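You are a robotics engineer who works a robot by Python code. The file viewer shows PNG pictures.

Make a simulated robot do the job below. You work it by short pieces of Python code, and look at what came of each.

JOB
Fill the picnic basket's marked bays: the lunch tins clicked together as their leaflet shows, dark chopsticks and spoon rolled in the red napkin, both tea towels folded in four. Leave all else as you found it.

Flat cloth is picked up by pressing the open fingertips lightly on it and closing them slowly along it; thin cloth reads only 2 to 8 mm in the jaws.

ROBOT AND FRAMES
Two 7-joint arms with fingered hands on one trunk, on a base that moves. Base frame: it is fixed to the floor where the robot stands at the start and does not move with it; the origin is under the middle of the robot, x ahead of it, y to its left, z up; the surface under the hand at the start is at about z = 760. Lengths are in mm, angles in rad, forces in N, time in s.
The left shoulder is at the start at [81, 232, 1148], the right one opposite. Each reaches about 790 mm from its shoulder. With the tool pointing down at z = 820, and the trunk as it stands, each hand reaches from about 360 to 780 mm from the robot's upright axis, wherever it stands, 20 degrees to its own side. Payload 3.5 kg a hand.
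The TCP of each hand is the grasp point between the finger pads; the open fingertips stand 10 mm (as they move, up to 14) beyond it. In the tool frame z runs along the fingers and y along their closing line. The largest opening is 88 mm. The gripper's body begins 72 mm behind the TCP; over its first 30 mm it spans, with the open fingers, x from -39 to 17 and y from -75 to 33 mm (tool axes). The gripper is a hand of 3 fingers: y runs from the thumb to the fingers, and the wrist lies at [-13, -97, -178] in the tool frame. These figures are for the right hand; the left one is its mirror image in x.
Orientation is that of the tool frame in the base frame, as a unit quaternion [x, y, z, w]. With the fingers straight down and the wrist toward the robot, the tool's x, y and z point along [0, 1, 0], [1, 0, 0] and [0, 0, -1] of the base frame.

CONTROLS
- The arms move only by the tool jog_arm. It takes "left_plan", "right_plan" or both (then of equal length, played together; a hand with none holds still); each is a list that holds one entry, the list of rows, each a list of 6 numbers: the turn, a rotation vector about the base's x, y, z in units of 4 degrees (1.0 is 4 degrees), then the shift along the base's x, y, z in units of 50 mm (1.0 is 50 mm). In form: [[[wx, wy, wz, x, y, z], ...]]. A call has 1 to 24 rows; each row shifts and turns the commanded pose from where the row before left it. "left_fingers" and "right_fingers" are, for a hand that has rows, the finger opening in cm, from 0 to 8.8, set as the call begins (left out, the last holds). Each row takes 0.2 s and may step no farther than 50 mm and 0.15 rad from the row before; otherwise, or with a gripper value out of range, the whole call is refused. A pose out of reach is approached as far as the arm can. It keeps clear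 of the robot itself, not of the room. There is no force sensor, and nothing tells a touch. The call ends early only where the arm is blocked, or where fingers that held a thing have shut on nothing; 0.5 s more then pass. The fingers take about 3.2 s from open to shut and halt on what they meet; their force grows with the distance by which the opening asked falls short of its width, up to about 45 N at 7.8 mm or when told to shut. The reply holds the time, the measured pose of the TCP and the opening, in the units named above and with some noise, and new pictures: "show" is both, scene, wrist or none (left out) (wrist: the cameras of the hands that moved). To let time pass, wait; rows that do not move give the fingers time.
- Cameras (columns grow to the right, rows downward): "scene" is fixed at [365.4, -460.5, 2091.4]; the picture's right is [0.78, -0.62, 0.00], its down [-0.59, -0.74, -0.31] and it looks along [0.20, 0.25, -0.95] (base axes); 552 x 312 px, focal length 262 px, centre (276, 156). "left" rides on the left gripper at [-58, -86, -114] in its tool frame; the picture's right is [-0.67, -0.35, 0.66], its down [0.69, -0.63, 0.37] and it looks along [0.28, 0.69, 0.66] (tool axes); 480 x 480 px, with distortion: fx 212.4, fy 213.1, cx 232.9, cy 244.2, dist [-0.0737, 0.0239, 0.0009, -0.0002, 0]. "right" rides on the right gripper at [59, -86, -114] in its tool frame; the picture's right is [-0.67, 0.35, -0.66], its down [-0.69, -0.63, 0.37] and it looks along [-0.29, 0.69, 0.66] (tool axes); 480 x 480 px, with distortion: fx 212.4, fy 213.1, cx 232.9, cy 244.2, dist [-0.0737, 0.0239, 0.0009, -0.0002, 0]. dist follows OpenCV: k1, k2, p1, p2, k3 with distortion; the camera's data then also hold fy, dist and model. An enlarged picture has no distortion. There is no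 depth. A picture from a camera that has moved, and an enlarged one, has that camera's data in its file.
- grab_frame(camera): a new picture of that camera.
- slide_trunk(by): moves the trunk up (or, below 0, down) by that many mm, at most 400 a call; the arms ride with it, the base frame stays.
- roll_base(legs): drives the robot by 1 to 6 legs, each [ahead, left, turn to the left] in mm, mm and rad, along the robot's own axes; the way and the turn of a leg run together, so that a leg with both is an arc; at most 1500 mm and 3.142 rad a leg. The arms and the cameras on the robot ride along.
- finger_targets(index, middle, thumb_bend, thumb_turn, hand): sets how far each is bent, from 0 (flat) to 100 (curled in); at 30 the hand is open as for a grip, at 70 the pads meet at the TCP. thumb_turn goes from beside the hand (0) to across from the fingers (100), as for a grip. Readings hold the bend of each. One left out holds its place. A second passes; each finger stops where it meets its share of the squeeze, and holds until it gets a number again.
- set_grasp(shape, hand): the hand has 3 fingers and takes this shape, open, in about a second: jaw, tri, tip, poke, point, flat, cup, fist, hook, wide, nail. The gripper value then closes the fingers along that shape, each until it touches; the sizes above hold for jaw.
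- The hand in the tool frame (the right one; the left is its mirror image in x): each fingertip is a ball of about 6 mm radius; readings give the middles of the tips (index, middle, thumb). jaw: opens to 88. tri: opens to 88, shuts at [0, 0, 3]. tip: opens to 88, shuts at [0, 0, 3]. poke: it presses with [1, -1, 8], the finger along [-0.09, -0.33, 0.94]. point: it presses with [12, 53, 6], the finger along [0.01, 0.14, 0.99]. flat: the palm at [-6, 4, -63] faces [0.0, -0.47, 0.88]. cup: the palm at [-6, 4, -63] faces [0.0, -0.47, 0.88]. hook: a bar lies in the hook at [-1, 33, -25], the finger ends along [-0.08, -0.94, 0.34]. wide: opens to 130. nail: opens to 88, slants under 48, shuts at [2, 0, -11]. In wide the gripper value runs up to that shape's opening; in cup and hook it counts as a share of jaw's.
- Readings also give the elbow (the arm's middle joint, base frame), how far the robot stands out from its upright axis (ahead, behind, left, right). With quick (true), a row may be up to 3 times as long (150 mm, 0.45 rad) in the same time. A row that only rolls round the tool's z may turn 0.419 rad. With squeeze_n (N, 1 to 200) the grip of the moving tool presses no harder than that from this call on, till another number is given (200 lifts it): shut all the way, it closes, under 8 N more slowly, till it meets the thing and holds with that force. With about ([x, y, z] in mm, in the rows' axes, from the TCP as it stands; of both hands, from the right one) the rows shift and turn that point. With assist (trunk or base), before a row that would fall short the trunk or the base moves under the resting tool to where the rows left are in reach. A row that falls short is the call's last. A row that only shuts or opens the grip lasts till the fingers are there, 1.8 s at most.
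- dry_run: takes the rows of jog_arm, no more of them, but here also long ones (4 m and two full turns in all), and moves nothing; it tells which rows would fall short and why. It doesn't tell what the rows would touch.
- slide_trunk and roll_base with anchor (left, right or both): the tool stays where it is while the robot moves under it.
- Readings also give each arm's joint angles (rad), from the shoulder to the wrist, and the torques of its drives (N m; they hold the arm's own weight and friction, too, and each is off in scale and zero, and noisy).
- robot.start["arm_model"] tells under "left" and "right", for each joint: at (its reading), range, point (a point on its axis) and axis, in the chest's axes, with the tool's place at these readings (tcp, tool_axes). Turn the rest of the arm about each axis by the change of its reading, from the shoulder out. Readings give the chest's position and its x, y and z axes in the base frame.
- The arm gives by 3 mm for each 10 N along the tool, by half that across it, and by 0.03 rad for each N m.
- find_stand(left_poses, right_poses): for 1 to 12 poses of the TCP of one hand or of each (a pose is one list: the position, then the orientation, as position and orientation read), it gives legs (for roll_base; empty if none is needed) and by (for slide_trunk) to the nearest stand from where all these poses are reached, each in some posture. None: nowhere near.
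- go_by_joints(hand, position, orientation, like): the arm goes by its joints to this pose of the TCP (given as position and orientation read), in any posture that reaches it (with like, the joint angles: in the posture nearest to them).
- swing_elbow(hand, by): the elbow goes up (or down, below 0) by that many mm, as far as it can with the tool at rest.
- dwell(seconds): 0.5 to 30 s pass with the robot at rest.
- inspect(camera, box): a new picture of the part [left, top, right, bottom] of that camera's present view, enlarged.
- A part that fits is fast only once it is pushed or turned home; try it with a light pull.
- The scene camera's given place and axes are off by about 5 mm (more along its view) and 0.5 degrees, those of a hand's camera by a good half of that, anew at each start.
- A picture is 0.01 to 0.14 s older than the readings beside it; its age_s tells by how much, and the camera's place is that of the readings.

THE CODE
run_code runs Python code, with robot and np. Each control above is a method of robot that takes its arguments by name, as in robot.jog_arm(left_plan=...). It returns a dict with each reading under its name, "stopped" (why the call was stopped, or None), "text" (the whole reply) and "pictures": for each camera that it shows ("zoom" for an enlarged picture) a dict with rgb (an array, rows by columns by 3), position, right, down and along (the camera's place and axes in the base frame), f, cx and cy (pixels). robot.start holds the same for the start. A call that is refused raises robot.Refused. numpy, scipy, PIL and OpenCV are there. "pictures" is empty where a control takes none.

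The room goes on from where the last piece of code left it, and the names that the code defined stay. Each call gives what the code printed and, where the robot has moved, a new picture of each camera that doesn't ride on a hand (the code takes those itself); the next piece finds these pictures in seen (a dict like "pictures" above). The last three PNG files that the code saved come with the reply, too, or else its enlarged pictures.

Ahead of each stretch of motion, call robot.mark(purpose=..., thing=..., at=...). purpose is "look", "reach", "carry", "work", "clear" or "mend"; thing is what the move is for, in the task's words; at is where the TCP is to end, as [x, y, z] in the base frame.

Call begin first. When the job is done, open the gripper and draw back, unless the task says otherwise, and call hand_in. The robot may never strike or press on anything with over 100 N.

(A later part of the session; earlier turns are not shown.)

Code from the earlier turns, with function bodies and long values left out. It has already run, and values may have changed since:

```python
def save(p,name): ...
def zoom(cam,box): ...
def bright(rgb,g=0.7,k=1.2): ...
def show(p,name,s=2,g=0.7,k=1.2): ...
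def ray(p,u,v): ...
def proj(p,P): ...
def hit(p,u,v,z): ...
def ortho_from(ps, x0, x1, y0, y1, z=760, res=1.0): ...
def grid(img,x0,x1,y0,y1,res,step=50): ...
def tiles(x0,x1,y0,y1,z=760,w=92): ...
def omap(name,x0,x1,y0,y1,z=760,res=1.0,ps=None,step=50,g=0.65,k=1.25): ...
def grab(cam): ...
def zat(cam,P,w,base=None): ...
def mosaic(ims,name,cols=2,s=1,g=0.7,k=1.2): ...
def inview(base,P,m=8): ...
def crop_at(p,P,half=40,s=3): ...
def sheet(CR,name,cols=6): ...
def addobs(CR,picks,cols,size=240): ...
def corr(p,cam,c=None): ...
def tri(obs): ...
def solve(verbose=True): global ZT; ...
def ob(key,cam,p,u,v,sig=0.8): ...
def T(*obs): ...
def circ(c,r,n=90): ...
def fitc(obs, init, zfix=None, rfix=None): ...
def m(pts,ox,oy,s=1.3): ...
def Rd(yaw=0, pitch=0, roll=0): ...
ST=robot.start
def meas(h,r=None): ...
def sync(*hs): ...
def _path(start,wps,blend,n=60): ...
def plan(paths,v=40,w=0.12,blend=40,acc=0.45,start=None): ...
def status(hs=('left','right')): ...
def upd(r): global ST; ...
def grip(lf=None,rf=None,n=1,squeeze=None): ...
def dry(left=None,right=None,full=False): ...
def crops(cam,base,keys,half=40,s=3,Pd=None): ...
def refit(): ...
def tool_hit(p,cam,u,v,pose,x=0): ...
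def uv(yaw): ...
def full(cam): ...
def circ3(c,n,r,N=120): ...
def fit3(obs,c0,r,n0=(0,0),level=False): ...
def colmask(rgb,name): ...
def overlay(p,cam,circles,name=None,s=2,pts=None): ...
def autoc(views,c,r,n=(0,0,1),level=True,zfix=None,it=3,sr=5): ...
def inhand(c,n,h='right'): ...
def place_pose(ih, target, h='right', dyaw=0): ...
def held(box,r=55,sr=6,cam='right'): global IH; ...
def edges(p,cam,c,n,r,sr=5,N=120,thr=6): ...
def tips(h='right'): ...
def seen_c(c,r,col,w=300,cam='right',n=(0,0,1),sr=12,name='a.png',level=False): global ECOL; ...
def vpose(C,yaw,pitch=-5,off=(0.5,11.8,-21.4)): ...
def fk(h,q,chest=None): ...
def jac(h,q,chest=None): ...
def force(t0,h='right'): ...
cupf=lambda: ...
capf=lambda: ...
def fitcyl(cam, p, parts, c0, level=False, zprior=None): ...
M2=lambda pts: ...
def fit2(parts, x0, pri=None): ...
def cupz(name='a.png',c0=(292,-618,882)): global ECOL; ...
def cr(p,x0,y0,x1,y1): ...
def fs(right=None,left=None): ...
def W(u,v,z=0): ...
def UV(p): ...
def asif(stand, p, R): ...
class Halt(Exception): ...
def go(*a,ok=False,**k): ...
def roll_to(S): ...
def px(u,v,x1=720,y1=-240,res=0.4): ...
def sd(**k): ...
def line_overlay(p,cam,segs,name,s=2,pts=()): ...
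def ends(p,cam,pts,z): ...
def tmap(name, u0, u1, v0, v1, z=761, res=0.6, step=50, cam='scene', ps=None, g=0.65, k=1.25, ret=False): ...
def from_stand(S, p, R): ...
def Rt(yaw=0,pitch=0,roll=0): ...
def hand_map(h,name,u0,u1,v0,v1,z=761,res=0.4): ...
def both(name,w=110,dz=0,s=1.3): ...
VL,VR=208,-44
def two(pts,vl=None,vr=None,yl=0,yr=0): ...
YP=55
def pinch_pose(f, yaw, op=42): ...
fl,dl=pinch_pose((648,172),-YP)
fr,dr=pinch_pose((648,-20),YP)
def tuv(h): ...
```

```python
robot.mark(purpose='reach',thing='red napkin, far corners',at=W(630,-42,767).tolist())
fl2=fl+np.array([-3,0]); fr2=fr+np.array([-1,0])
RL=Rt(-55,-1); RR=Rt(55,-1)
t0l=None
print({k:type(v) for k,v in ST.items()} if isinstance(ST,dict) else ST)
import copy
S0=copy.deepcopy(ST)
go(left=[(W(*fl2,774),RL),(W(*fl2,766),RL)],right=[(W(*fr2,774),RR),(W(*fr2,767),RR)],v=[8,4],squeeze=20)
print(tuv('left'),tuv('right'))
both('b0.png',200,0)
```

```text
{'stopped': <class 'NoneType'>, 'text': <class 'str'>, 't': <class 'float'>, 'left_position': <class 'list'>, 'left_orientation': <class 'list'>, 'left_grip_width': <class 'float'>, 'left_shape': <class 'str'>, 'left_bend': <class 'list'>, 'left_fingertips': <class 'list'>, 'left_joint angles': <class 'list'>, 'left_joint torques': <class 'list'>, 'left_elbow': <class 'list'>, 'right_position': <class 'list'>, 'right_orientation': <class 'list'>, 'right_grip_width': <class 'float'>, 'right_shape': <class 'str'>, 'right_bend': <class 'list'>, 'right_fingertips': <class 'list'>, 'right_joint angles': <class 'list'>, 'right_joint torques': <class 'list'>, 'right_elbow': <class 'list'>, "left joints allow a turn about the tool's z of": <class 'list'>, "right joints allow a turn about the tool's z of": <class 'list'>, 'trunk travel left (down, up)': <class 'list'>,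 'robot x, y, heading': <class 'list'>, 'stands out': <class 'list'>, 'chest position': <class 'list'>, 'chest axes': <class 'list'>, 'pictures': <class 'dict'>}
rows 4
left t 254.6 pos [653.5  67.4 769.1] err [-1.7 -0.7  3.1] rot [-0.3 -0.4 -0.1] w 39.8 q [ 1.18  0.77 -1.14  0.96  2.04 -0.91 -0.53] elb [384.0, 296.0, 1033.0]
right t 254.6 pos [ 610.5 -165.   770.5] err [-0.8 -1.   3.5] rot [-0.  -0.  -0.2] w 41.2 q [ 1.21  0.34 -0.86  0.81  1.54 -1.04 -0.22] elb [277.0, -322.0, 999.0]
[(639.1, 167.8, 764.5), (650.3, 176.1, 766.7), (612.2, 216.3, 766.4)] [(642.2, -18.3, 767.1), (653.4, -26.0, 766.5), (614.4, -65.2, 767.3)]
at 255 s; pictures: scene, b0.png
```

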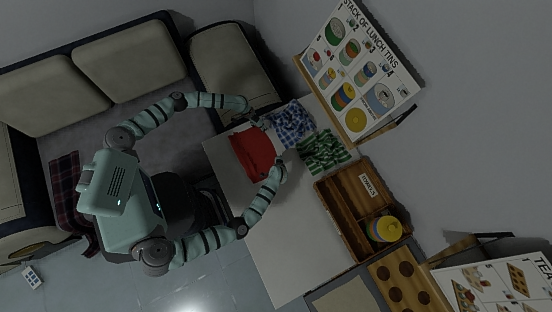

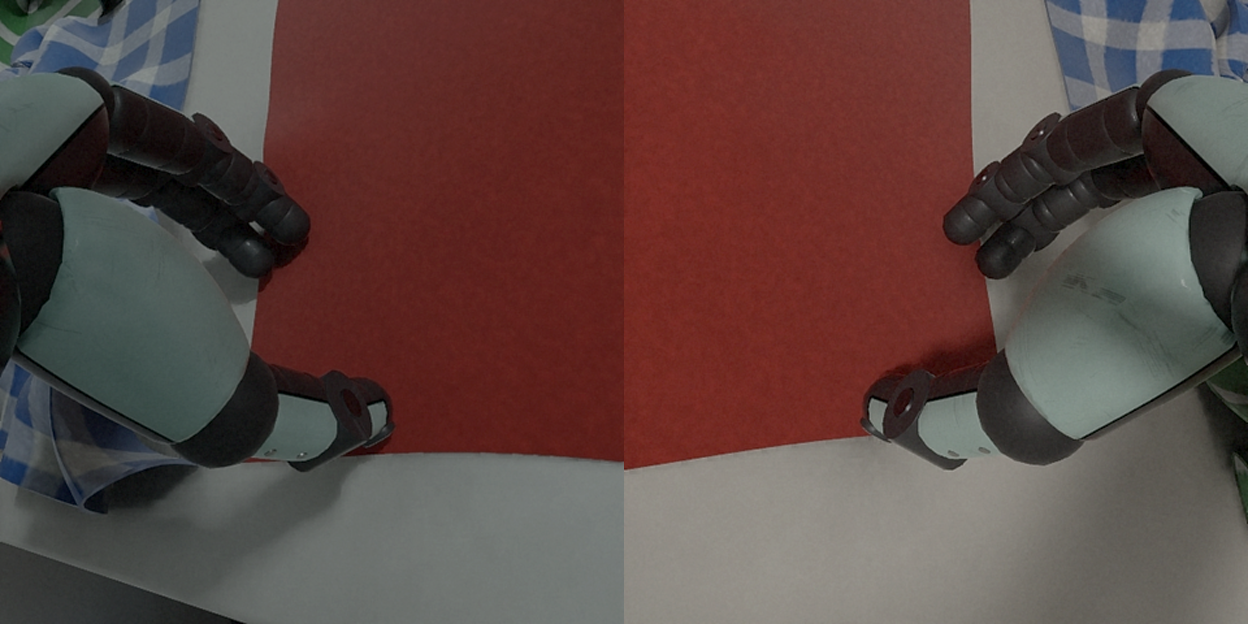

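```python
robot.mark(purpose='work',thing='red napkin: pinch the far corners',at=W(*(fr2+9*dr),768).tolist())
fl3=fl2+9*dl; fr3=fr2+9*dr
go(left=[(W(*fl3,766),RL)],right=[(W(*fr3,767),RR)],lf=18,rf=18,v=2,squeeze=20,ok=True)
print(tuv('left'),tuv('right'))
go(left=[(W(*fl3,767.5),RL)],right=[(W(*fr3,768.5),RR)],lf=0,rf=0,v=0.4,squeeze=15,ok=True)
print(tuv('left'),tuv('right'))
both('b0.png',200,0)
```

```text
STOPPED: stopped in row 5 (left hand): the held thing left the tool; the commanded pose is now the measured one
t: 256.6
left_position: [656.7, 60.2, 769.6]
left_orientation: [0.979, 0.205, 0.0, -0.006]
left_grip_width: 18.3
left_shape: jaw
left_bend: [59.0, 61.0, 61.0, 100.0]
left_fingertips: [[-5.9, 16.8, 3.4], [8.9, 15.5, 4.3], [0.2, -14.7, 2.2]]
left_joint angles: [1.199, 0.742, -1.14, 0.932, 2.039, -0.922, -0.531]
left_joint torques: [13.93, 4.34, 5.48, 1.4, -0.16, 0.21, -0.25]
left_elbow: [387.0, 287.0, 1033.0]
right_position: [616.7, -159.0, 771.3]
right_orientation: [0.393, 0.919, -0.009, -0.005]
right_grip_width: 17.1
right_shape: jaw
right_bend: [60.0, 61.0, 61.0, 100.0]
right_fingertips: [[5.
left t 256.6 pos [656.7  60.2 769.6] err [0. 0. 0.] rot [0. 0. 0.] w 18.3 q [ 1.2   0.74 -1.14  0.93  2.04 -0.92 -0.53] elb [387.0, 287.0, 1033.0]
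right t 256.6 pos [ 616.7 -159.   771.3] err [0. 0. 0.] rot [0. 0. 0.] w 17.1 q [ 1.23  0.31 -0.85  0.74  1.55 -1.03 -0.25] elb [282.0, -310.0, 1004.0]
[(637.2, 169.5, 766.0), (648.7, 179.0, 765.1), (624.3, 198.8, 767.6)] [(640.5, -20.5, 765.9), (651.8, -28.3, 766.4), (626.4, -49.6, 770.2)]
rows 9
left t 259.9 pos [658.4  60.2 768.3] err [-0.5  0.3  0.8] rot [-0.1 -0.2 -0.1] w 0.0 q [ 1.2   0.73 -1.13  0.91  2.05 -0.93 -0.55] elb [387.0, 283.0, 1032.0]
right t 259.9 pos [ 617.4 -159.1  769.6] err [-0.4 -1.4  1.1] rot [-0.1  0.1 -0.1] w 0.0 q [ 1.24  0.3  -0.84  0.72  1.56 -1.03 -0.26] elb [283.0, -307.0, 1004.0]
[(630.1, 183.9, 765.5), (640.9, 194.7, 765.6), (636.3, 188.2, 765.9)] [(631.7, -32.6, 766.8), (642.3, -44.4, 766.1), (638.1, -37.1, 766.8)]
at 260 s; pictures: scene, b0.png
```

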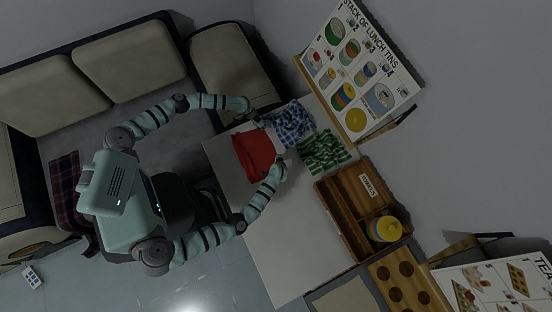

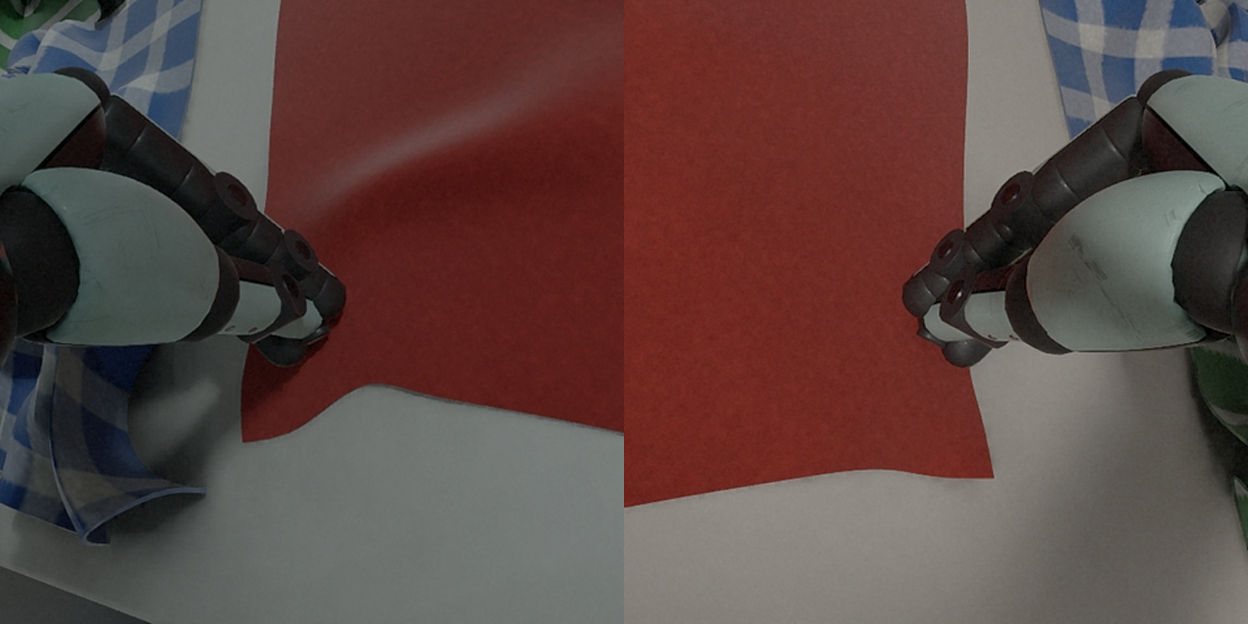

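```python
robot.mark(purpose='mend',thing='red napkin: reopen over the far corners',at=W(*fr2,776).tolist())
go(left=[(W(*fl3,776),Rt(-55,0))],right=[(W(*fr3,777),Rt(55,0))],v=5,ok=True)
go(left=[(W(*(fl2+4*dl),777),Rt(-55,1))],right=[(W(*fr2,777),Rt(55,1))],lf=46,rf=46,v=1.5,squeeze=20,ok=True)
def avg(n=10):
    A={'left':[],'right':[]};Pp={'left':[],'right':[]}
    for i in range(n):
        r=robot.grab_frame(camera='scene')
        if 'left_fingertips' not in r: 
            print(r.keys()); return
        for h in A: A[h].append(r[h+'_fingertips']); Pp[h].append(r[h+'_position'])
    for h in A: print(h,np.round(np.mean(A[h],0),1).tolist(),np.round(np.std(A[h],0).mean(),2),np.round(np.mean(Pp[h],0),1))
avg(8)
print(tuv('left'),tuv('right'))
both('b0.png',200,0)
```

```text
rows 2
left t 260.8 pos [658.8  60.4 774.7] err [-0.1  0.5 -1.3] rot [ 0.2  0.2 -0.1] w 0.0 q [ 1.2   0.75 -1.13  0.94  2.05 -0.93 -0.53] elb [387.0, 289.0, 1035.0]
right t 260.8 pos [ 617.2 -159.   775.2] err [-0.6 -1.3 -1.8] rot [-0.  -0.4 -0.1] w 0.0 q [ 1.22  0.33 -0.84  0.79  1.54 -1.02 -0.23] elb [280.0, -317.0, 1001.0]
rows 7
left t 262.6 pos [656.8  64.9 775.3] err [-0.   0.4 -1.7] rot [ 0.   0.2 -0.3] w 44.9 q [ 1.18  0.77 -1.11  0.97  2.05 -0.92 -0.55] elb [384.0, 297.0, 1033.0]
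right t 262.6 pos [ 611.  -164.9  774.9] err [-0.3 -0.9 -2.1] rot [ 0.1 -0.1 -0.1] w 43.5 q [ 1.18  0.37 -0.84  0.87  1.53 -1.02 -0.21] elb [272.0, -331.0, 995.0]
dict_keys(['stopped', 'text', 'taken', 'pictures'])
[(643.0, 163.2, 772.5), (655.6, 172.8, 772.4), (613.9, 215.6, 773.0)] [(643.8, -16.0, 772.6), (655.0, -24.4, 771.2), (614.5, -66.3, 771.9)]
at 263 s; pictures: scene, b0.png
```

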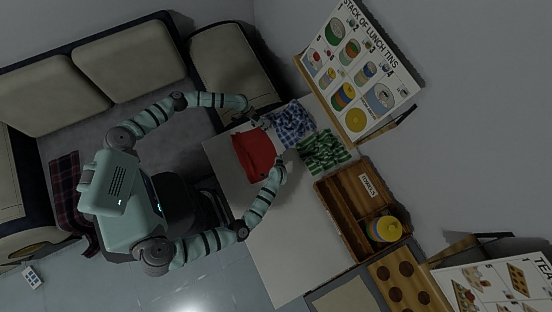

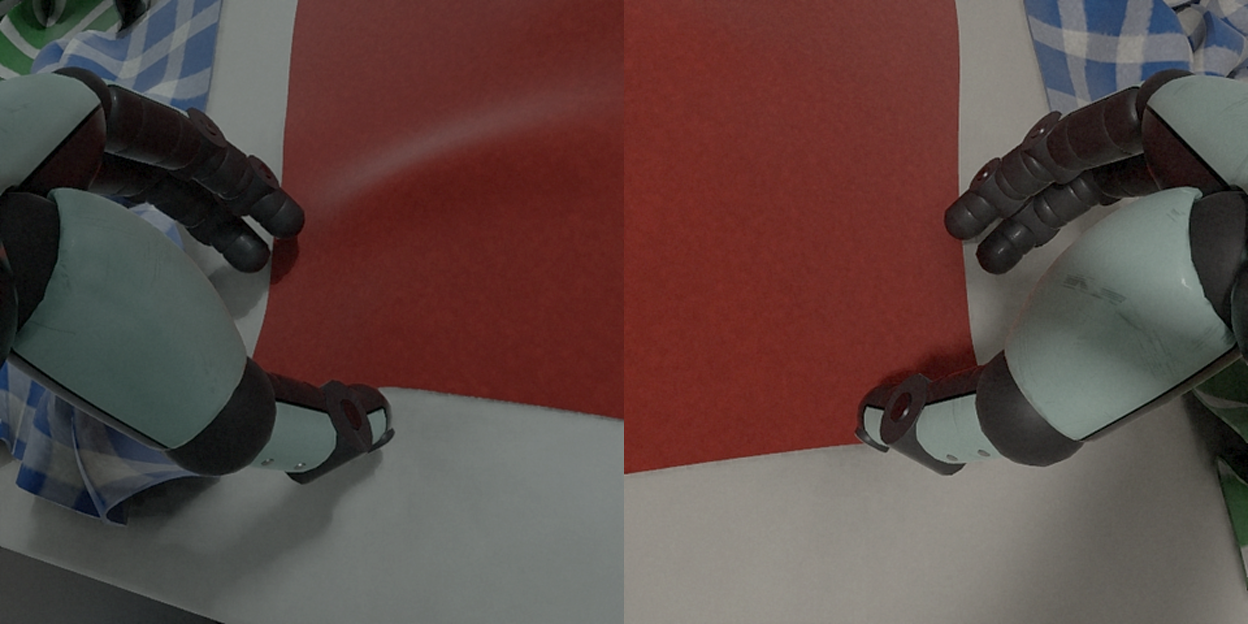

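```python
hand_map('left','hl.png',520,700,80,260,res=0.3)
hand_map('right','hr.png',520,700,-110,70,res=0.3)
```

```text
at 263 s; pictures: hl.png, hr.png
```

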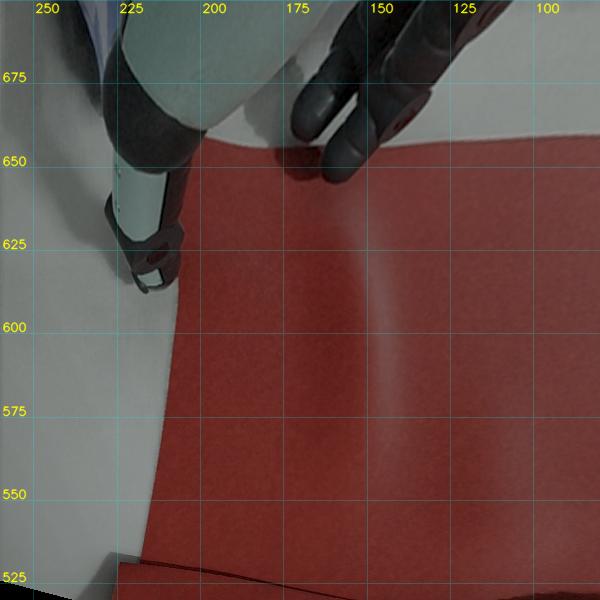

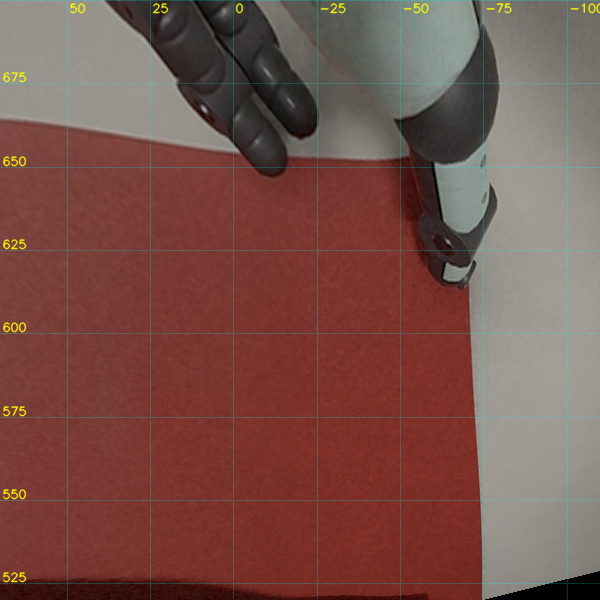

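```python
YP=63
dl=np.array([np.cos(np.radians(YP)),-np.sin(np.radians(YP))]); dr=dl*np.array([1,-1])
fl=np.array([632.0,168.0]); fr=np.array([630.5,-31.5])
RL=Rt(-YP,1); RR=Rt(YP,1)
robot.mark(purpose='mend',thing='red napkin: pinch the far corners again',at=W(*fr,767).tolist())
go(left=[(W(*(fl*0.5+0.5*(fl2+4*dl)),783),Rt(-59,1)),(W(*fl,779),RL),(W(*fl,765),RL)],right=[(W(*(fr*0.5+0.5*fr2),779),Rt(59,1)),(W(*fr,777),RR),(W(*fr,765.5),RR)],v=[10,10,4],squeeze=20,ok=True)
print(tuv('left'),tuv('right'))
both('b0.png',200,0)
```

```text
rows 7
left t 264.6 pos [652.2  42.2 768.7] err [-0.4  0.2  3.7] rot [ 0.6  0.1 -0.1] w 45.6 q [ 1.2   0.65 -1.06  0.81  2.12 -1.04 -0.71] elb [389.0, 263.0, 1025.0]
right t 264.6 pos [ 611.7 -153.7  770. ] err [-0.7 -0.3  4.5] rot [-0.3 -0.  -0.1] w 45.4 q [ 1.23  0.28 -0.78  0.67  1.65 -1.08 -0.49] elb [283.1, -302.0, 1002.0]
[(639.1, 138.8, 765.6), (652.8, 146.7, 765.6), (617.4, 194.6, 766.7)] [(638.3, -3.4, 767.5), (651.0, -10.3, 767.2), (616.9, -58.0, 767.8)]
at 265 s; pictures: scene, b0.png
```

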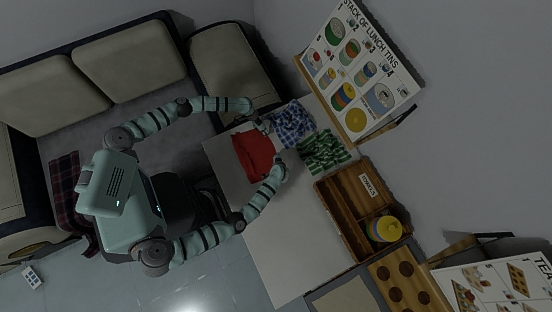

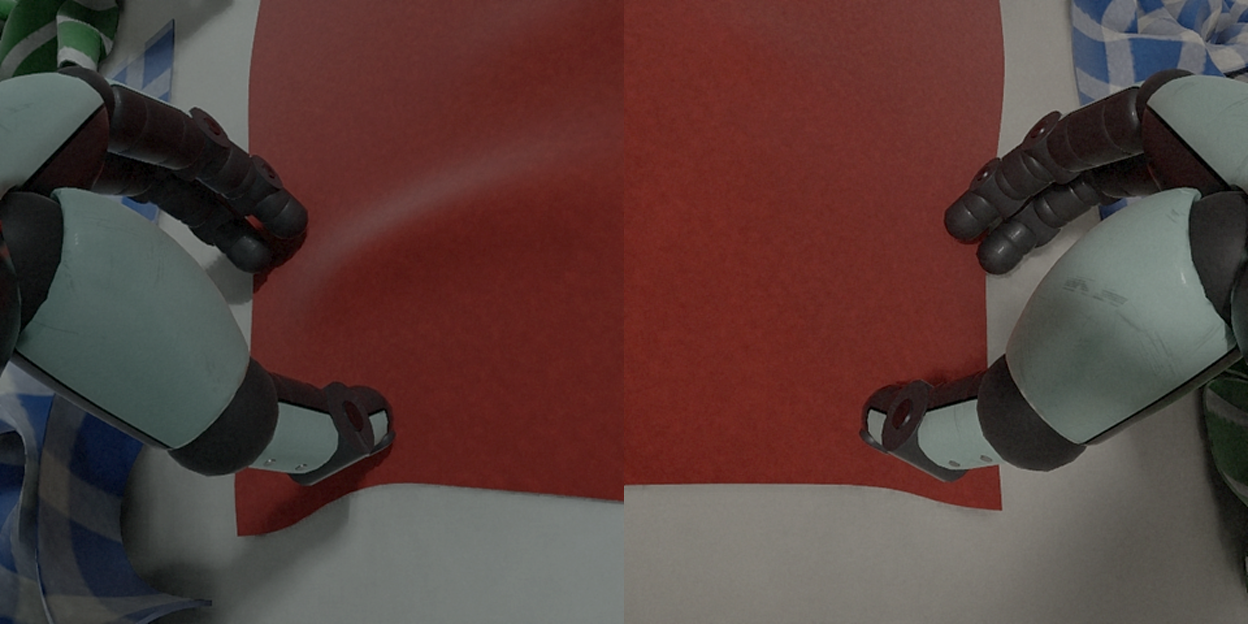

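```python
go(left=[(W(*fl,764.5),RL)],right=[(W(*fr,764.5),RR)],lf=0,rf=0,v=0.15,squeeze=20,ok=True)
print(tuv('left'),tuv('right'))
both('b0.png',200,0)
```

```text
rows 7
left t 269.3 pos [652.1  41.6 767. ] err [-0.5 -0.4  2.5] rot [-0.  -0.1 -0.1] w 0.0 q [ 1.19  0.66 -1.06  0.82  2.12 -1.03 -0.73] elb [387.0, 265.0, 1023.0]
right t 269.3 pos [ 612.3 -154.2  768.5] err [-0.1 -0.8  4. ] rot [ 0.1 -0.3 -0.1] w 0.0 q [ 1.23  0.28 -0.78  0.67  1.66 -1.07 -0.5 ] elb [282.0, -303.0, 1001.0]
[(625.4, 168.6, 766.1), (637.3, 175.5, 764.6), (630.7, 172.6, 766.8)] [(625.4, -32.4, 766.4), (635.6, -42.1, 767.4), (628.8, -37.5, 768.6)]
at 269 s; pictures: scene, b0.png
```

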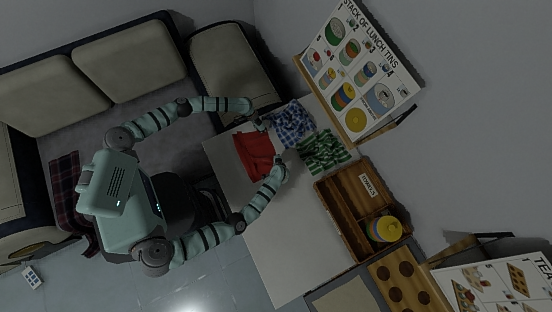

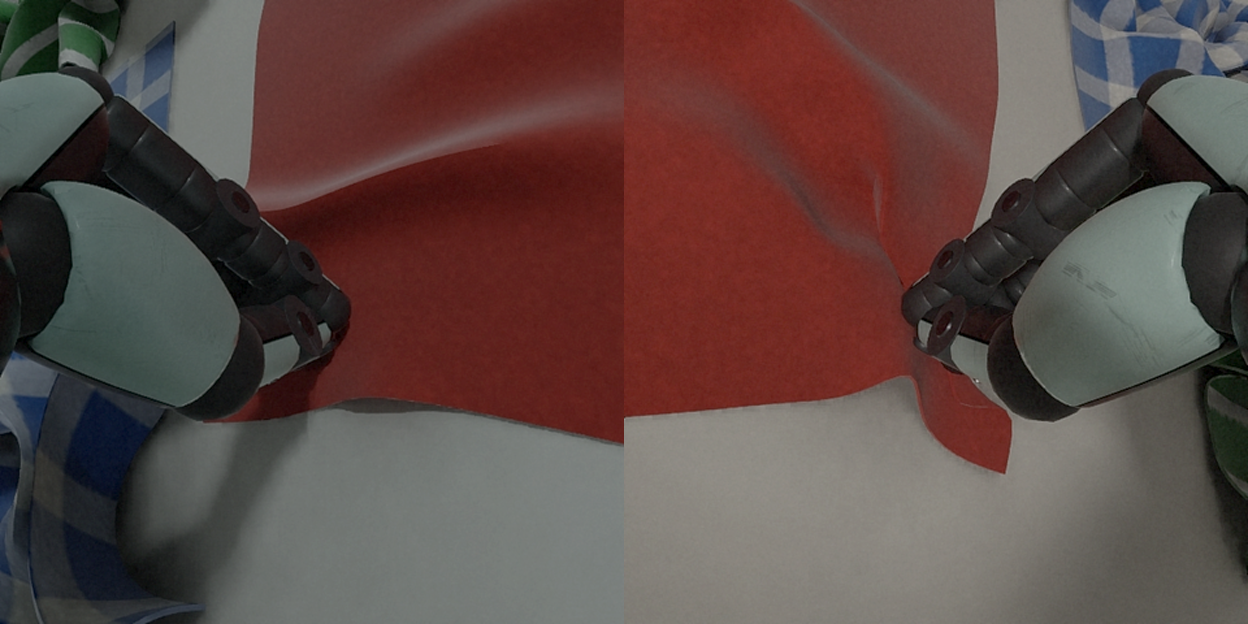

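```python
both('b0.png',70,0)
print(ST['left_bend'],ST['right_bend'],ST['left_fingertips'],ST['right_fingertips'])
tmap('m0.png',430,730,-130,270,762,0.6,50)
```

```text
[72.0, 73.0, 68.0, 100.0] [72.0, 74.0, 67.0, 100.0] [[-5.1, -3.8, 0.8], [8.8, -4.6, 2.3], [1.5, -5.0, 0.1]] [[4.6, -2.5, 2.0], [-8.9, -6.4, 1.0], [-0.7, -5.4, -0.2]]
at 269 s; pictures: b0.png, m0.png
```

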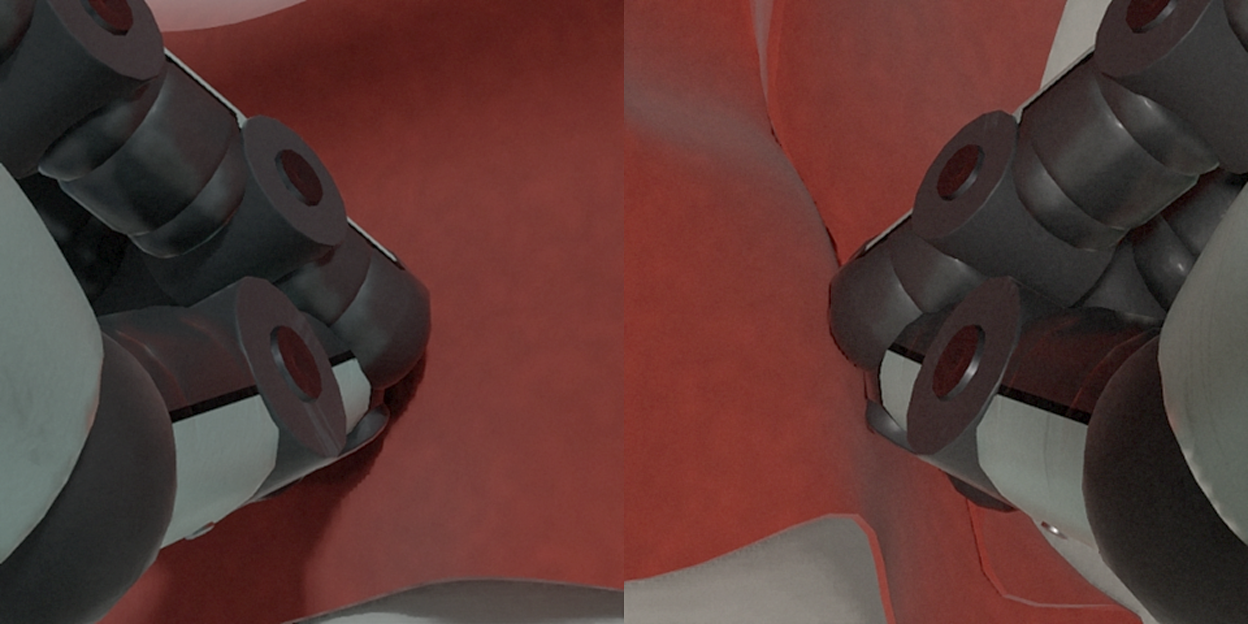

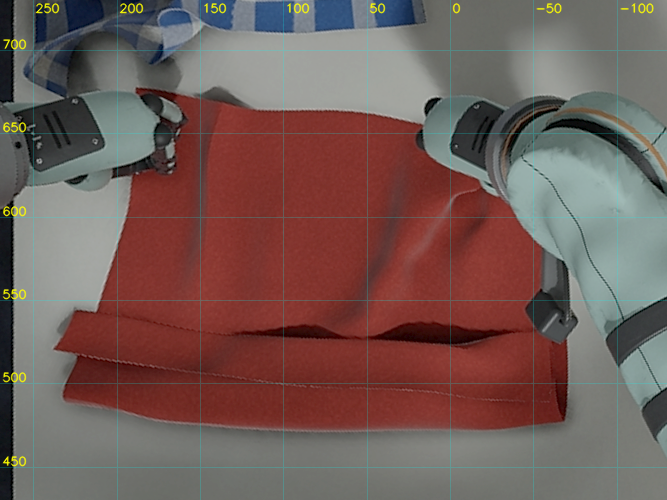

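```python
go(left=[(W(*fl,780),RL)],right=[(W(fr[0]-2,fr[1],784),RR)],v=5,ok=True)
print(ST['left_bend'],ST['right_bend'],ST['left_fingertips'],ST['right_fingertips'])
both('b0.png',160,0)
```

```text
rows 5
left t 271.5 pos [652.2  42.8 778.3] err [-0.4  0.8 -1.7] rot [-0.2  0.1 -0.1] w 0.0 q [ 1.2   0.7  -1.06  0.88  2.11 -1.03 -0.68] elb [388.0, 275.0, 1029.0]
right t 271.5 pos [ 609.3 -153.4  781.6] err [-1.1 -0.4 -2.4] rot [ 0.2 -0.1 -0.1] w 2.0 q [ 1.21  0.33 -0.79  0.79  1.64 -1.1  -0.39] elb [279.0, -318.0, 1000.0]
[73.0, 72.0, 68.0, 100.0] [72.0, 72.0, 64.0, 100.0] [[-3.6, -4.6, 1.2], [10.1, 1.1, 2.6], [3.0, -2.3, -0.6]] [[1.8, -0.4, 2.2], [-9.8, -1.1, 2.3], [-3.0, -5.7, -1.1]]
at 272 s; pictures: scene, b0.png
```

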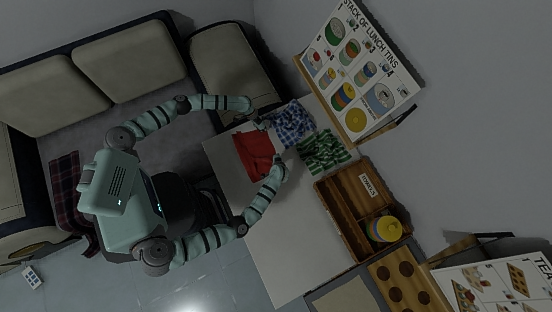

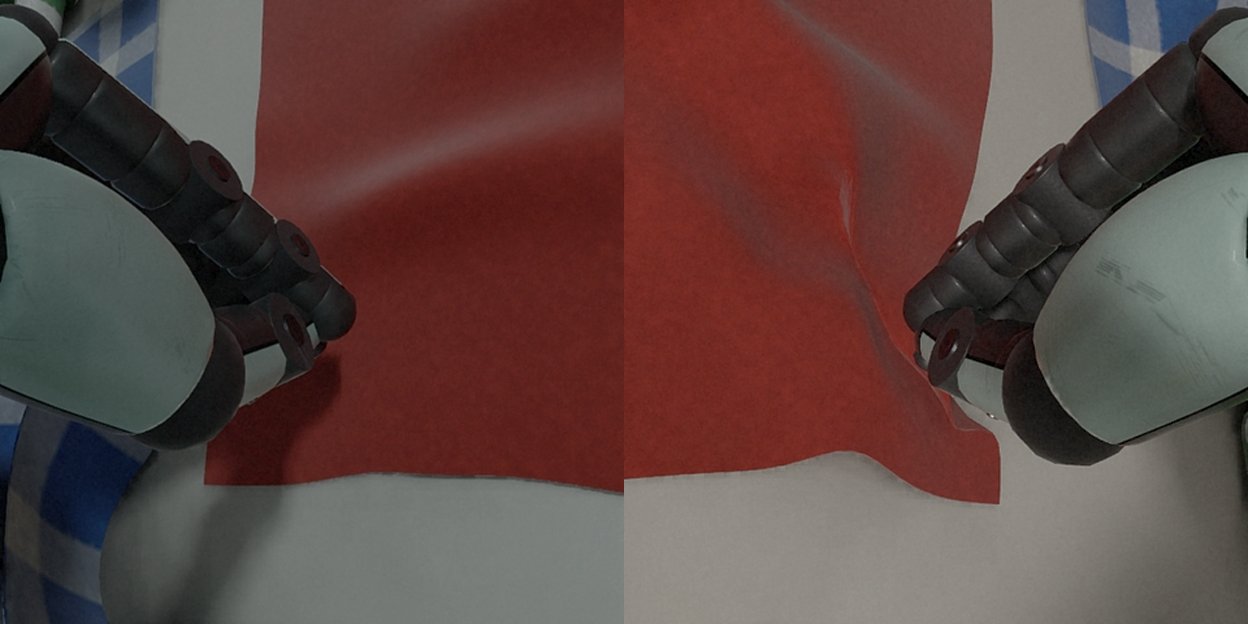

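```python
hand_map('left','hl.png',520,700,60,240,res=0.3)
hand_map('right','hr.png',520,700,-100,80,res=0.3)
print(ST["left joints allow a turn about the tool's z of"],ST["right joints allow a turn about the tool's z of"])
print(sd(left=[(W(650,150,780),Rt(-90,0)),(W(650,150,766),Rt(-90,0))],right=[(W(642,10,780),Rt(90,0)),(W(642,10,766),Rt(90,0))]))
print(robot.start['arm_model']['left'].keys() if isinstance(robot.start['arm_model']['left'],dict) else robot.start['arm_model']['left'])
```

```text
[0.175, -0.349] [1.92, -0.175]
left hand would fall short: row 1, 2 (row 1: the arm is stretched; short by 12.0 mm and 0.227 rad; the last pose is in reach with the trunk moved by -150.0 mm)
right hand would fall short: row 1, 2 (row 1: the arm is stretched; short by 27.0 mm and 0.297 rad; the last pose is in reach with the trunk moved by -150.0 mm)
dict_keys(['at', 'range', 'point', 'axis', 'slides', 'tcp', 'tool_axes'])
at 272 s; pictures: scene, hl.png, hr.png
```

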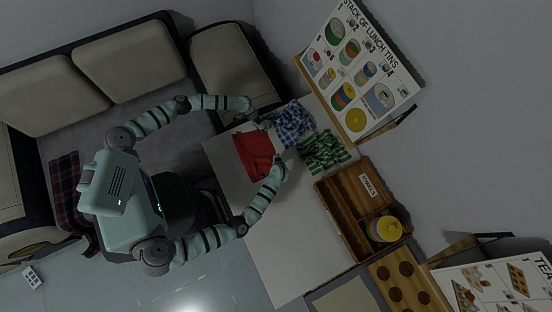

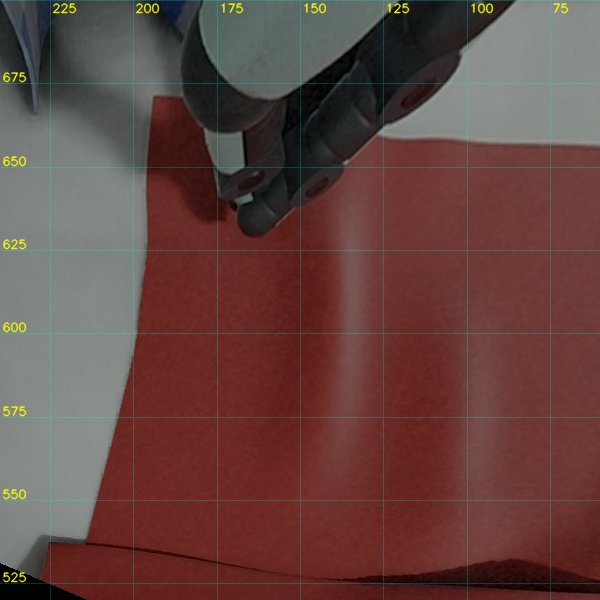

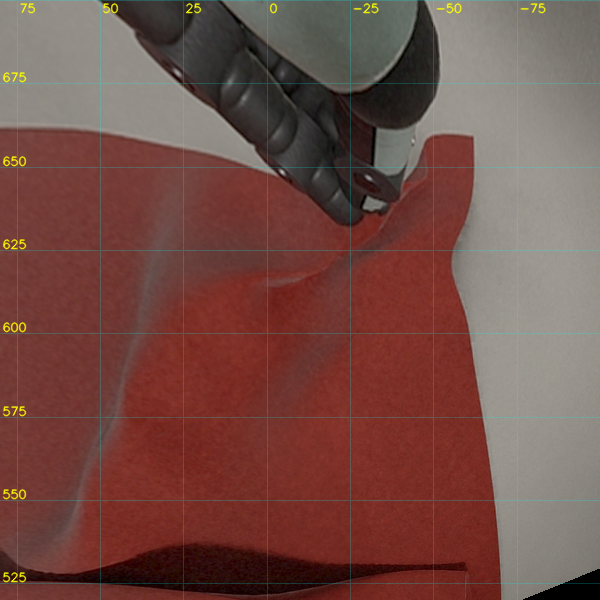

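```python
fl=np.array([633.0,178.0]); fr=np.array([614.0,-25.0])
RL=Rt(0,-1); RR=Rt(0,-1)
robot.mark(purpose='mend',thing='red napkin: pinch the far edge along the weave',at=W(*fr,780).tolist())
print(sd(left=[(W(633,173,790),Rt(-30,0)),(W(*fl,786),RL)],right=[(W(622,-28,792),Rt(30,0)),(W(*fr,786),RR)]))
go(left=[(W(633,173,790),Rt(-40,0)),(W(*fl,784),RL)],right=[(W(622,-28,794),Rt(40,0)),(W(*fr,786),RR)],lf=40,rf=40,v=10,squeeze=20,ok=True)
print(tuv('left'),tuv('right'))
hand_map('left','hl.png',520,700,80,260,res=0.3)
hand_map('right','hr.png',520,700,-110,70,res=0.3)
```

```text
every row is in reach
rows 11
left t 274.2 pos [654.7  52.1 782.5] err [-0.8  0.4 -1.5] rot [-0.2  0.1  0. ] w 38.4 q [ 1.32  0.82 -1.41  1.33  1.1  -1.    1.4 ] elb [395.0, 295.0, 1066.0]
right t 274.2 pos [ 596.  -144.2  784.5] err [-1.5 -0.4 -1.5] rot [-0.1 -0.2  0.2] w 40.5 q [ 1.15  0.3  -0.92  1.17  0.83 -1.45  1.43] elb [269.0, -312.0, 979.0]
[(658.1, 173.1, 778.4), (658.2, 188.3, 777.8), (606.6, 178.1, 779.9)] [(638.4, -19.6, 779.9), (639.2, -34.2, 780.6), (585.5, -25.9, 782.6)]
at 274 s; pictures: scene, hl.png, hr.png
```

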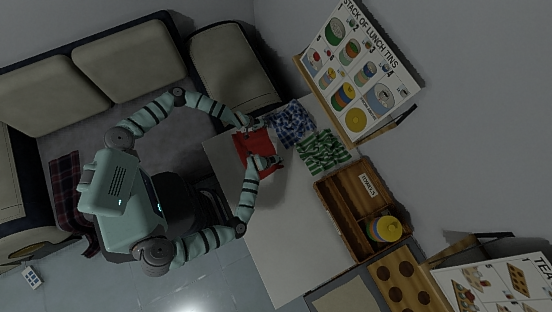

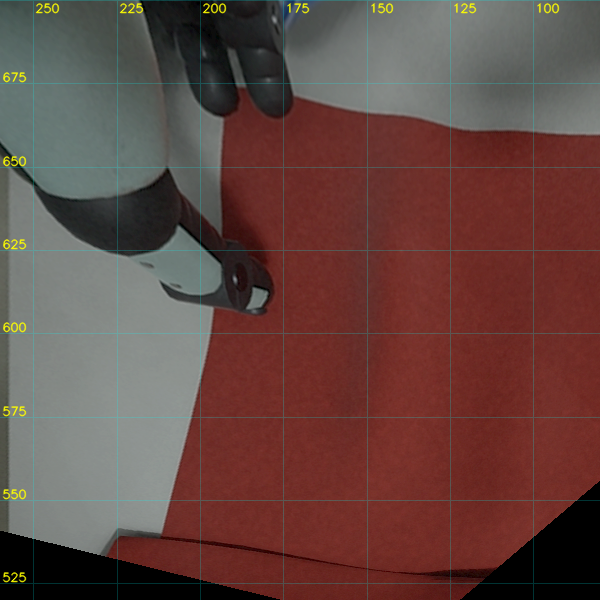

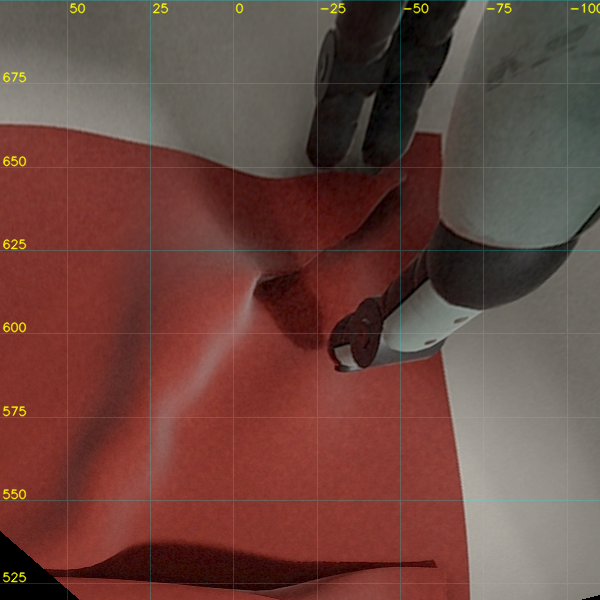

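```python
fl=np.array([638.0,175.0]); fr=np.array([616.0,-22.0])
go(left=[(W(*fl,775),RL),(W(*fl,765.5),RL)],right=[(W(*fr,776),RR),(W(*fr,766),RR)],v=[8,4],ok=True,quiet=True)
print(tuv('left'),tuv('right'))
d=np.array([-10.0,0])
go(left=[(W(*(fl+d),765.5),RL)],right=[(W(*(fr+d),766),RR)],lf=18,rf=18,v=2.5,squeeze=20,ok=True)
print(tuv('left'),tuv('right'))
both('b0.png',140,0)
```

```text
[(663.6, 170.0, 766.0), (662.2, 184.0, 765.5), (611.6, 174.9, 766.2)] [(640.1, -16.7, 766.7), (640.8, -31.0, 766.5), (587.1, -22.6, 767.9)]
rows 5
left t 277.1 pos [649.1  50.2 768. ] err [-0.9  0.5  2.5] rot [-0.3 -0.2  0. ] w 12.5 q [ 1.3   0.79 -1.44  1.31  1.06 -0.96  1.43] elb [394.0, 290.0, 1060.0]
right t 277.1 pos [ 588.9 -139.4  768.7] err [-1.3 -0.1  2.7] rot [-0.1 -0.6  0.2] w 12.9 q [ 1.12  0.28 -0.94  1.16  0.79 -1.41  1.44] elb [264.0, -309.0, 971.0]
[(636.5, 169.9, 766.1), (636.7, 184.2, 766.8), (625.4, 174.7, 769.0)] [(614.1, -17.5, 766.4), (613.6, -30.9, 767.5), (603.0, -21.7, 769.6)]
at 278 s; pictures: scene, b0.png
```

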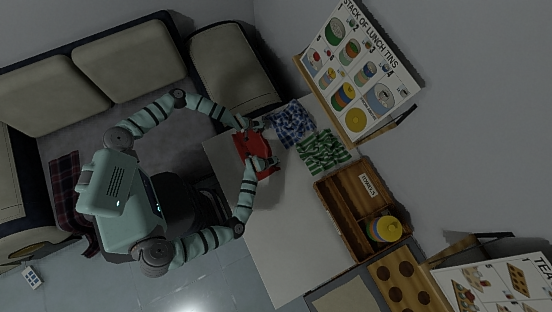

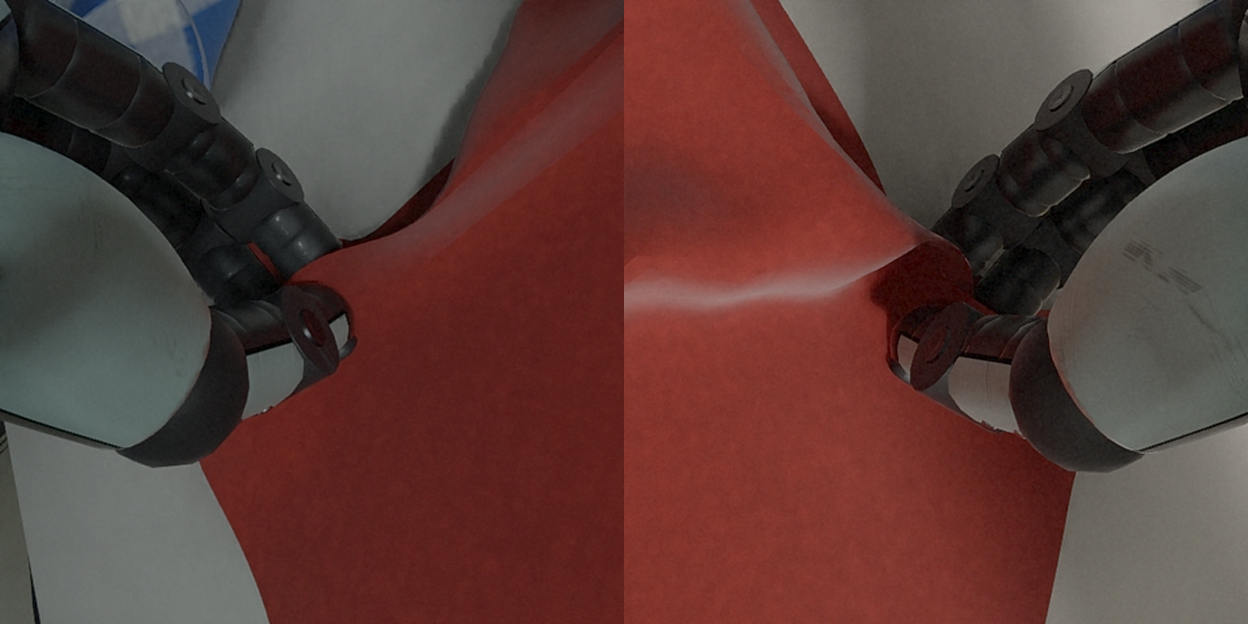

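```python
fl=fl+d; fr=fr+d
go(left=[(W(*fl,767),RL)],right=[(W(*fr,767.5),RR)],lf=0,rf=0,v=0.4,squeeze=15,ok=True)
go(left=[(W(fl[0]+2,fl[1]+2,790),RL)],right=[(W(fr[0]+6,fr[1]-2,790),RR)],v=6,ok=True)
print(tuv('left'),tuv('right'))
both('b0.png',160,0)
```

```text
rows 4
left t 279.3 pos [648.8  49.8 768.6] err [-1.2  0.1  1.6] rot [-0.2 -0.1  0. ] w 5.3 q [ 1.31  0.79 -1.44  1.31  1.07 -0.97  1.42] elb [394.0, 290.0, 1060.0]
right t 279.3 pos [ 589.1 -140.   769.5] err [-1.1 -0.7  2. ] rot [-0.2 -0.4  0.1] w 4.3 q [ 1.13  0.28 -0.94  1.16  0.79 -1.42  1.44] elb [264.0, -309.0, 971.0]
rows 5
left t 281.0 pos [651.2  51.8 789.1] err [-1.2  0.5 -0.9] rot [-0.1  0.1  0. ] w 4.1 q [ 1.33  0.83 -1.42  1.36  1.11 -1.01  1.42] elb [395.0, 297.0, 1073.0]
right t 281.0 pos [ 593.9 -143.   788.5] err [-1.8 -0.6 -1.5] rot [-0.1 -0.   0.1] w 4.1 q [ 1.16  0.31 -0.94  1.18  0.85 -1.46  1.45] elb [269.0, -314.0, 982.0]
[(635.4, 172.0, 785.5), (633.3, 186.8, 787.7), (625.2, 176.6, 788.3)] [(617.1, -20.0, 785.8), (615.8, -34.1, 786.5), (605.2, -24.3, 787.2)]
at 281 s; pictures: scene, b0.png
```

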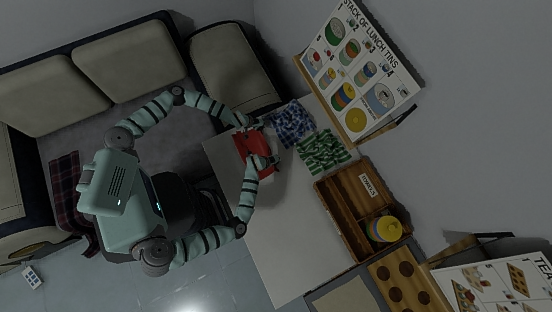

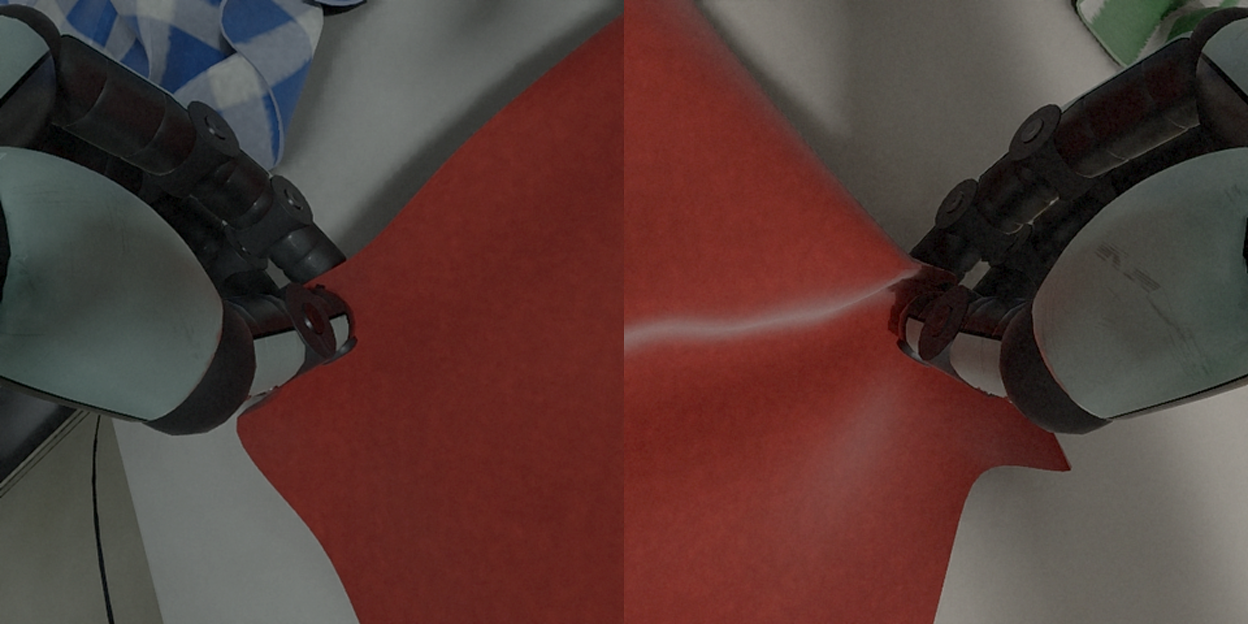

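```python
PL=[(W(602,192,822),Rt(0,-5)),(W(562,203,850),Rt(0,-10)),(W(515,206,858),Rt(0,-12)),(W(468,206,842),Rt(0,-10)),(W(436,206,805),Rt(0,-5)),(W(428,206,778),Rt(0,0))]
PR=[(W(592,-25,822),Rt(0,-5)),(W(553,-26,850),Rt(0,-10)),(W(506,-26,858),Rt(0,-12)),(W(459,-26,842),Rt(0,-10)),(W(427,-26,805),Rt(0,-5)),(W(419,-26,778),Rt(0,0))]
print(sd(left=PL+[(W(395,206,778),Rt(0,-3))],right=PR+[(W(386,-26,778),Rt(0,-3))]))
```

```text
every row is in reach
at 281 s; pictures: scene
```

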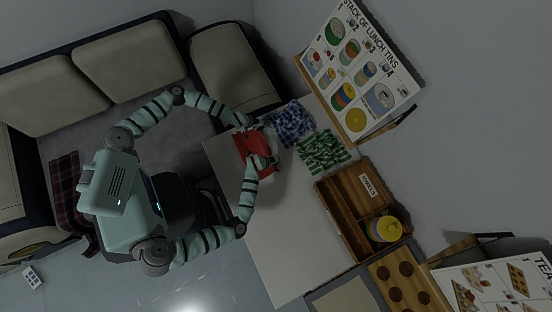

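```python
robot.mark(purpose='work',thing='red napkin: wrap the tail over the chopsticks and spoon',at=W(419,-26,778).tolist())
go(left=PL[:4],right=PR[:4],v=18,ok=True)
tmap('m0.png',380,680,-130,270,762,0.6,50)
both('b0.png',300,0)
```

```text
rows 12
left t 283.8 pos [497.3 109.4 841.6] err [-1.8 -1.8 -0.4] rot [-0.2  0.3 -0.2] w 3.6 q [ 1.36  1.23 -1.46  2.09  1.28 -1.3   1.74] elb [354.0, 394.0, 1133.0]
right t 283.8 pos [ 443.2 -112.5  840.7] err [-2.   2.2 -1.3] rot [ 0.1  0.  -0. ] w 4.1 q [ 1.01  0.42 -0.88  1.86  1.29 -2.21  2.  ] elb [238.0, -353.0, 955.0]
at 284 s; pictures: scene, m0.png, b0.png
```

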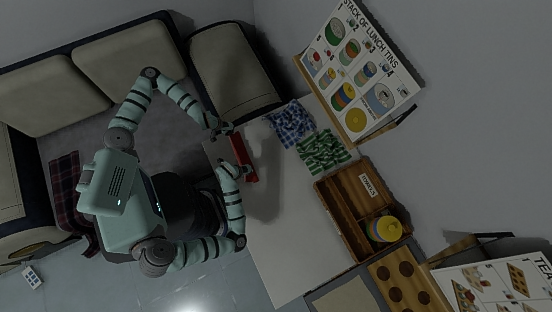

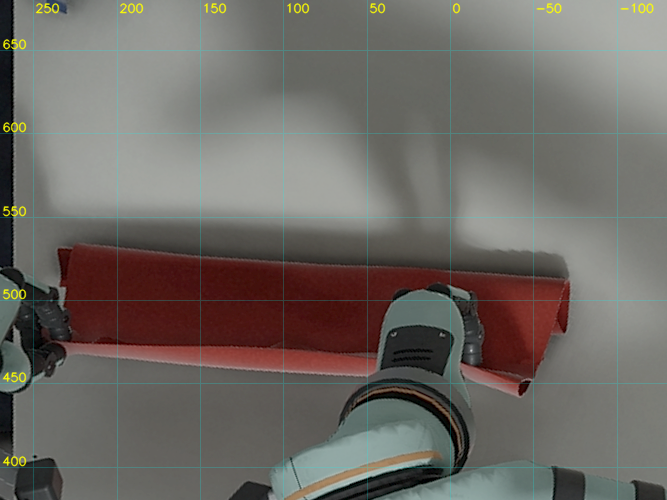

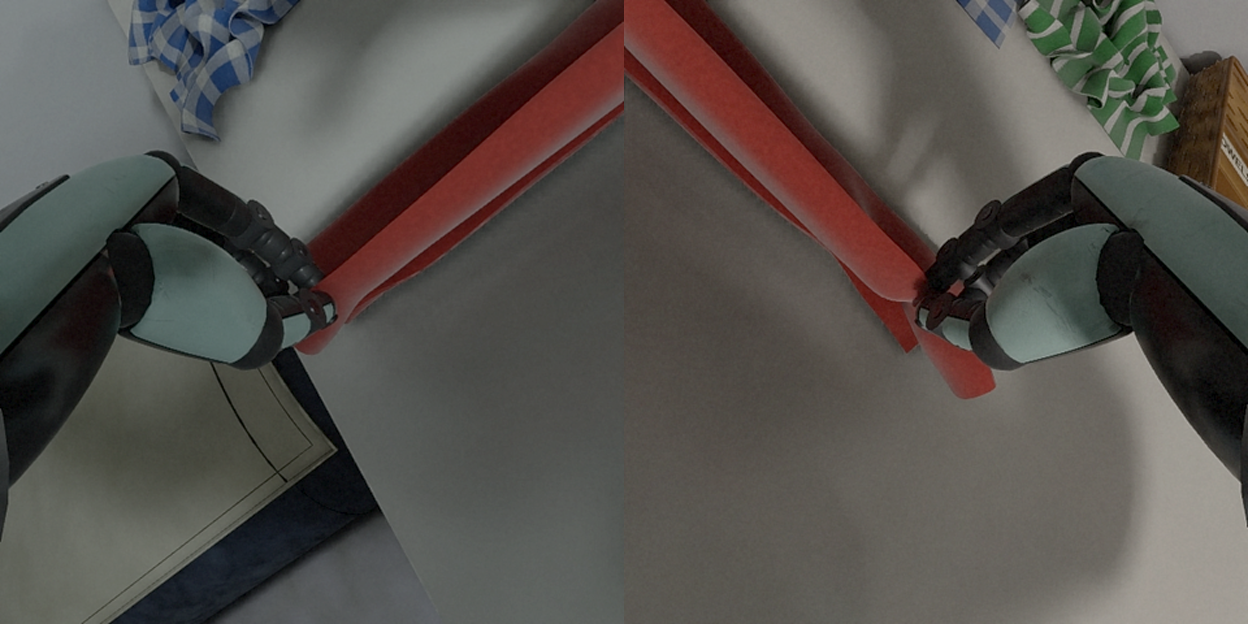

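```python
go(left=PL[4:],right=PR[4:],v=[16,10],ok=True)
tmap('m0.png',360,600,-130,270,770,0.6,50)
both('b0.png',300,0)
```

```text
rows 7
left t 285.7 pos [457.4 117.  778. ] err [-2.5 -1.9  0. ] rot [-0.4  0.1 -0.4] w 3.6 q [ 1.12  1.21 -1.51  2.22  0.75 -1.34  2.04] elb [336.0, 408.0, 1081.0]
right t 285.7 pos [ 404.1 -105.2  777.6] err [-1.9  1.7 -0.4] rot [ 0.1 -0.1  0.1] w 4.1 q [ 0.86  0.45 -1.1   1.98  0.87 -2.05  2.05] elb [198.0, -364.0, 919.0]
at 286 s; pictures: scene, m0.png, b0.png
```

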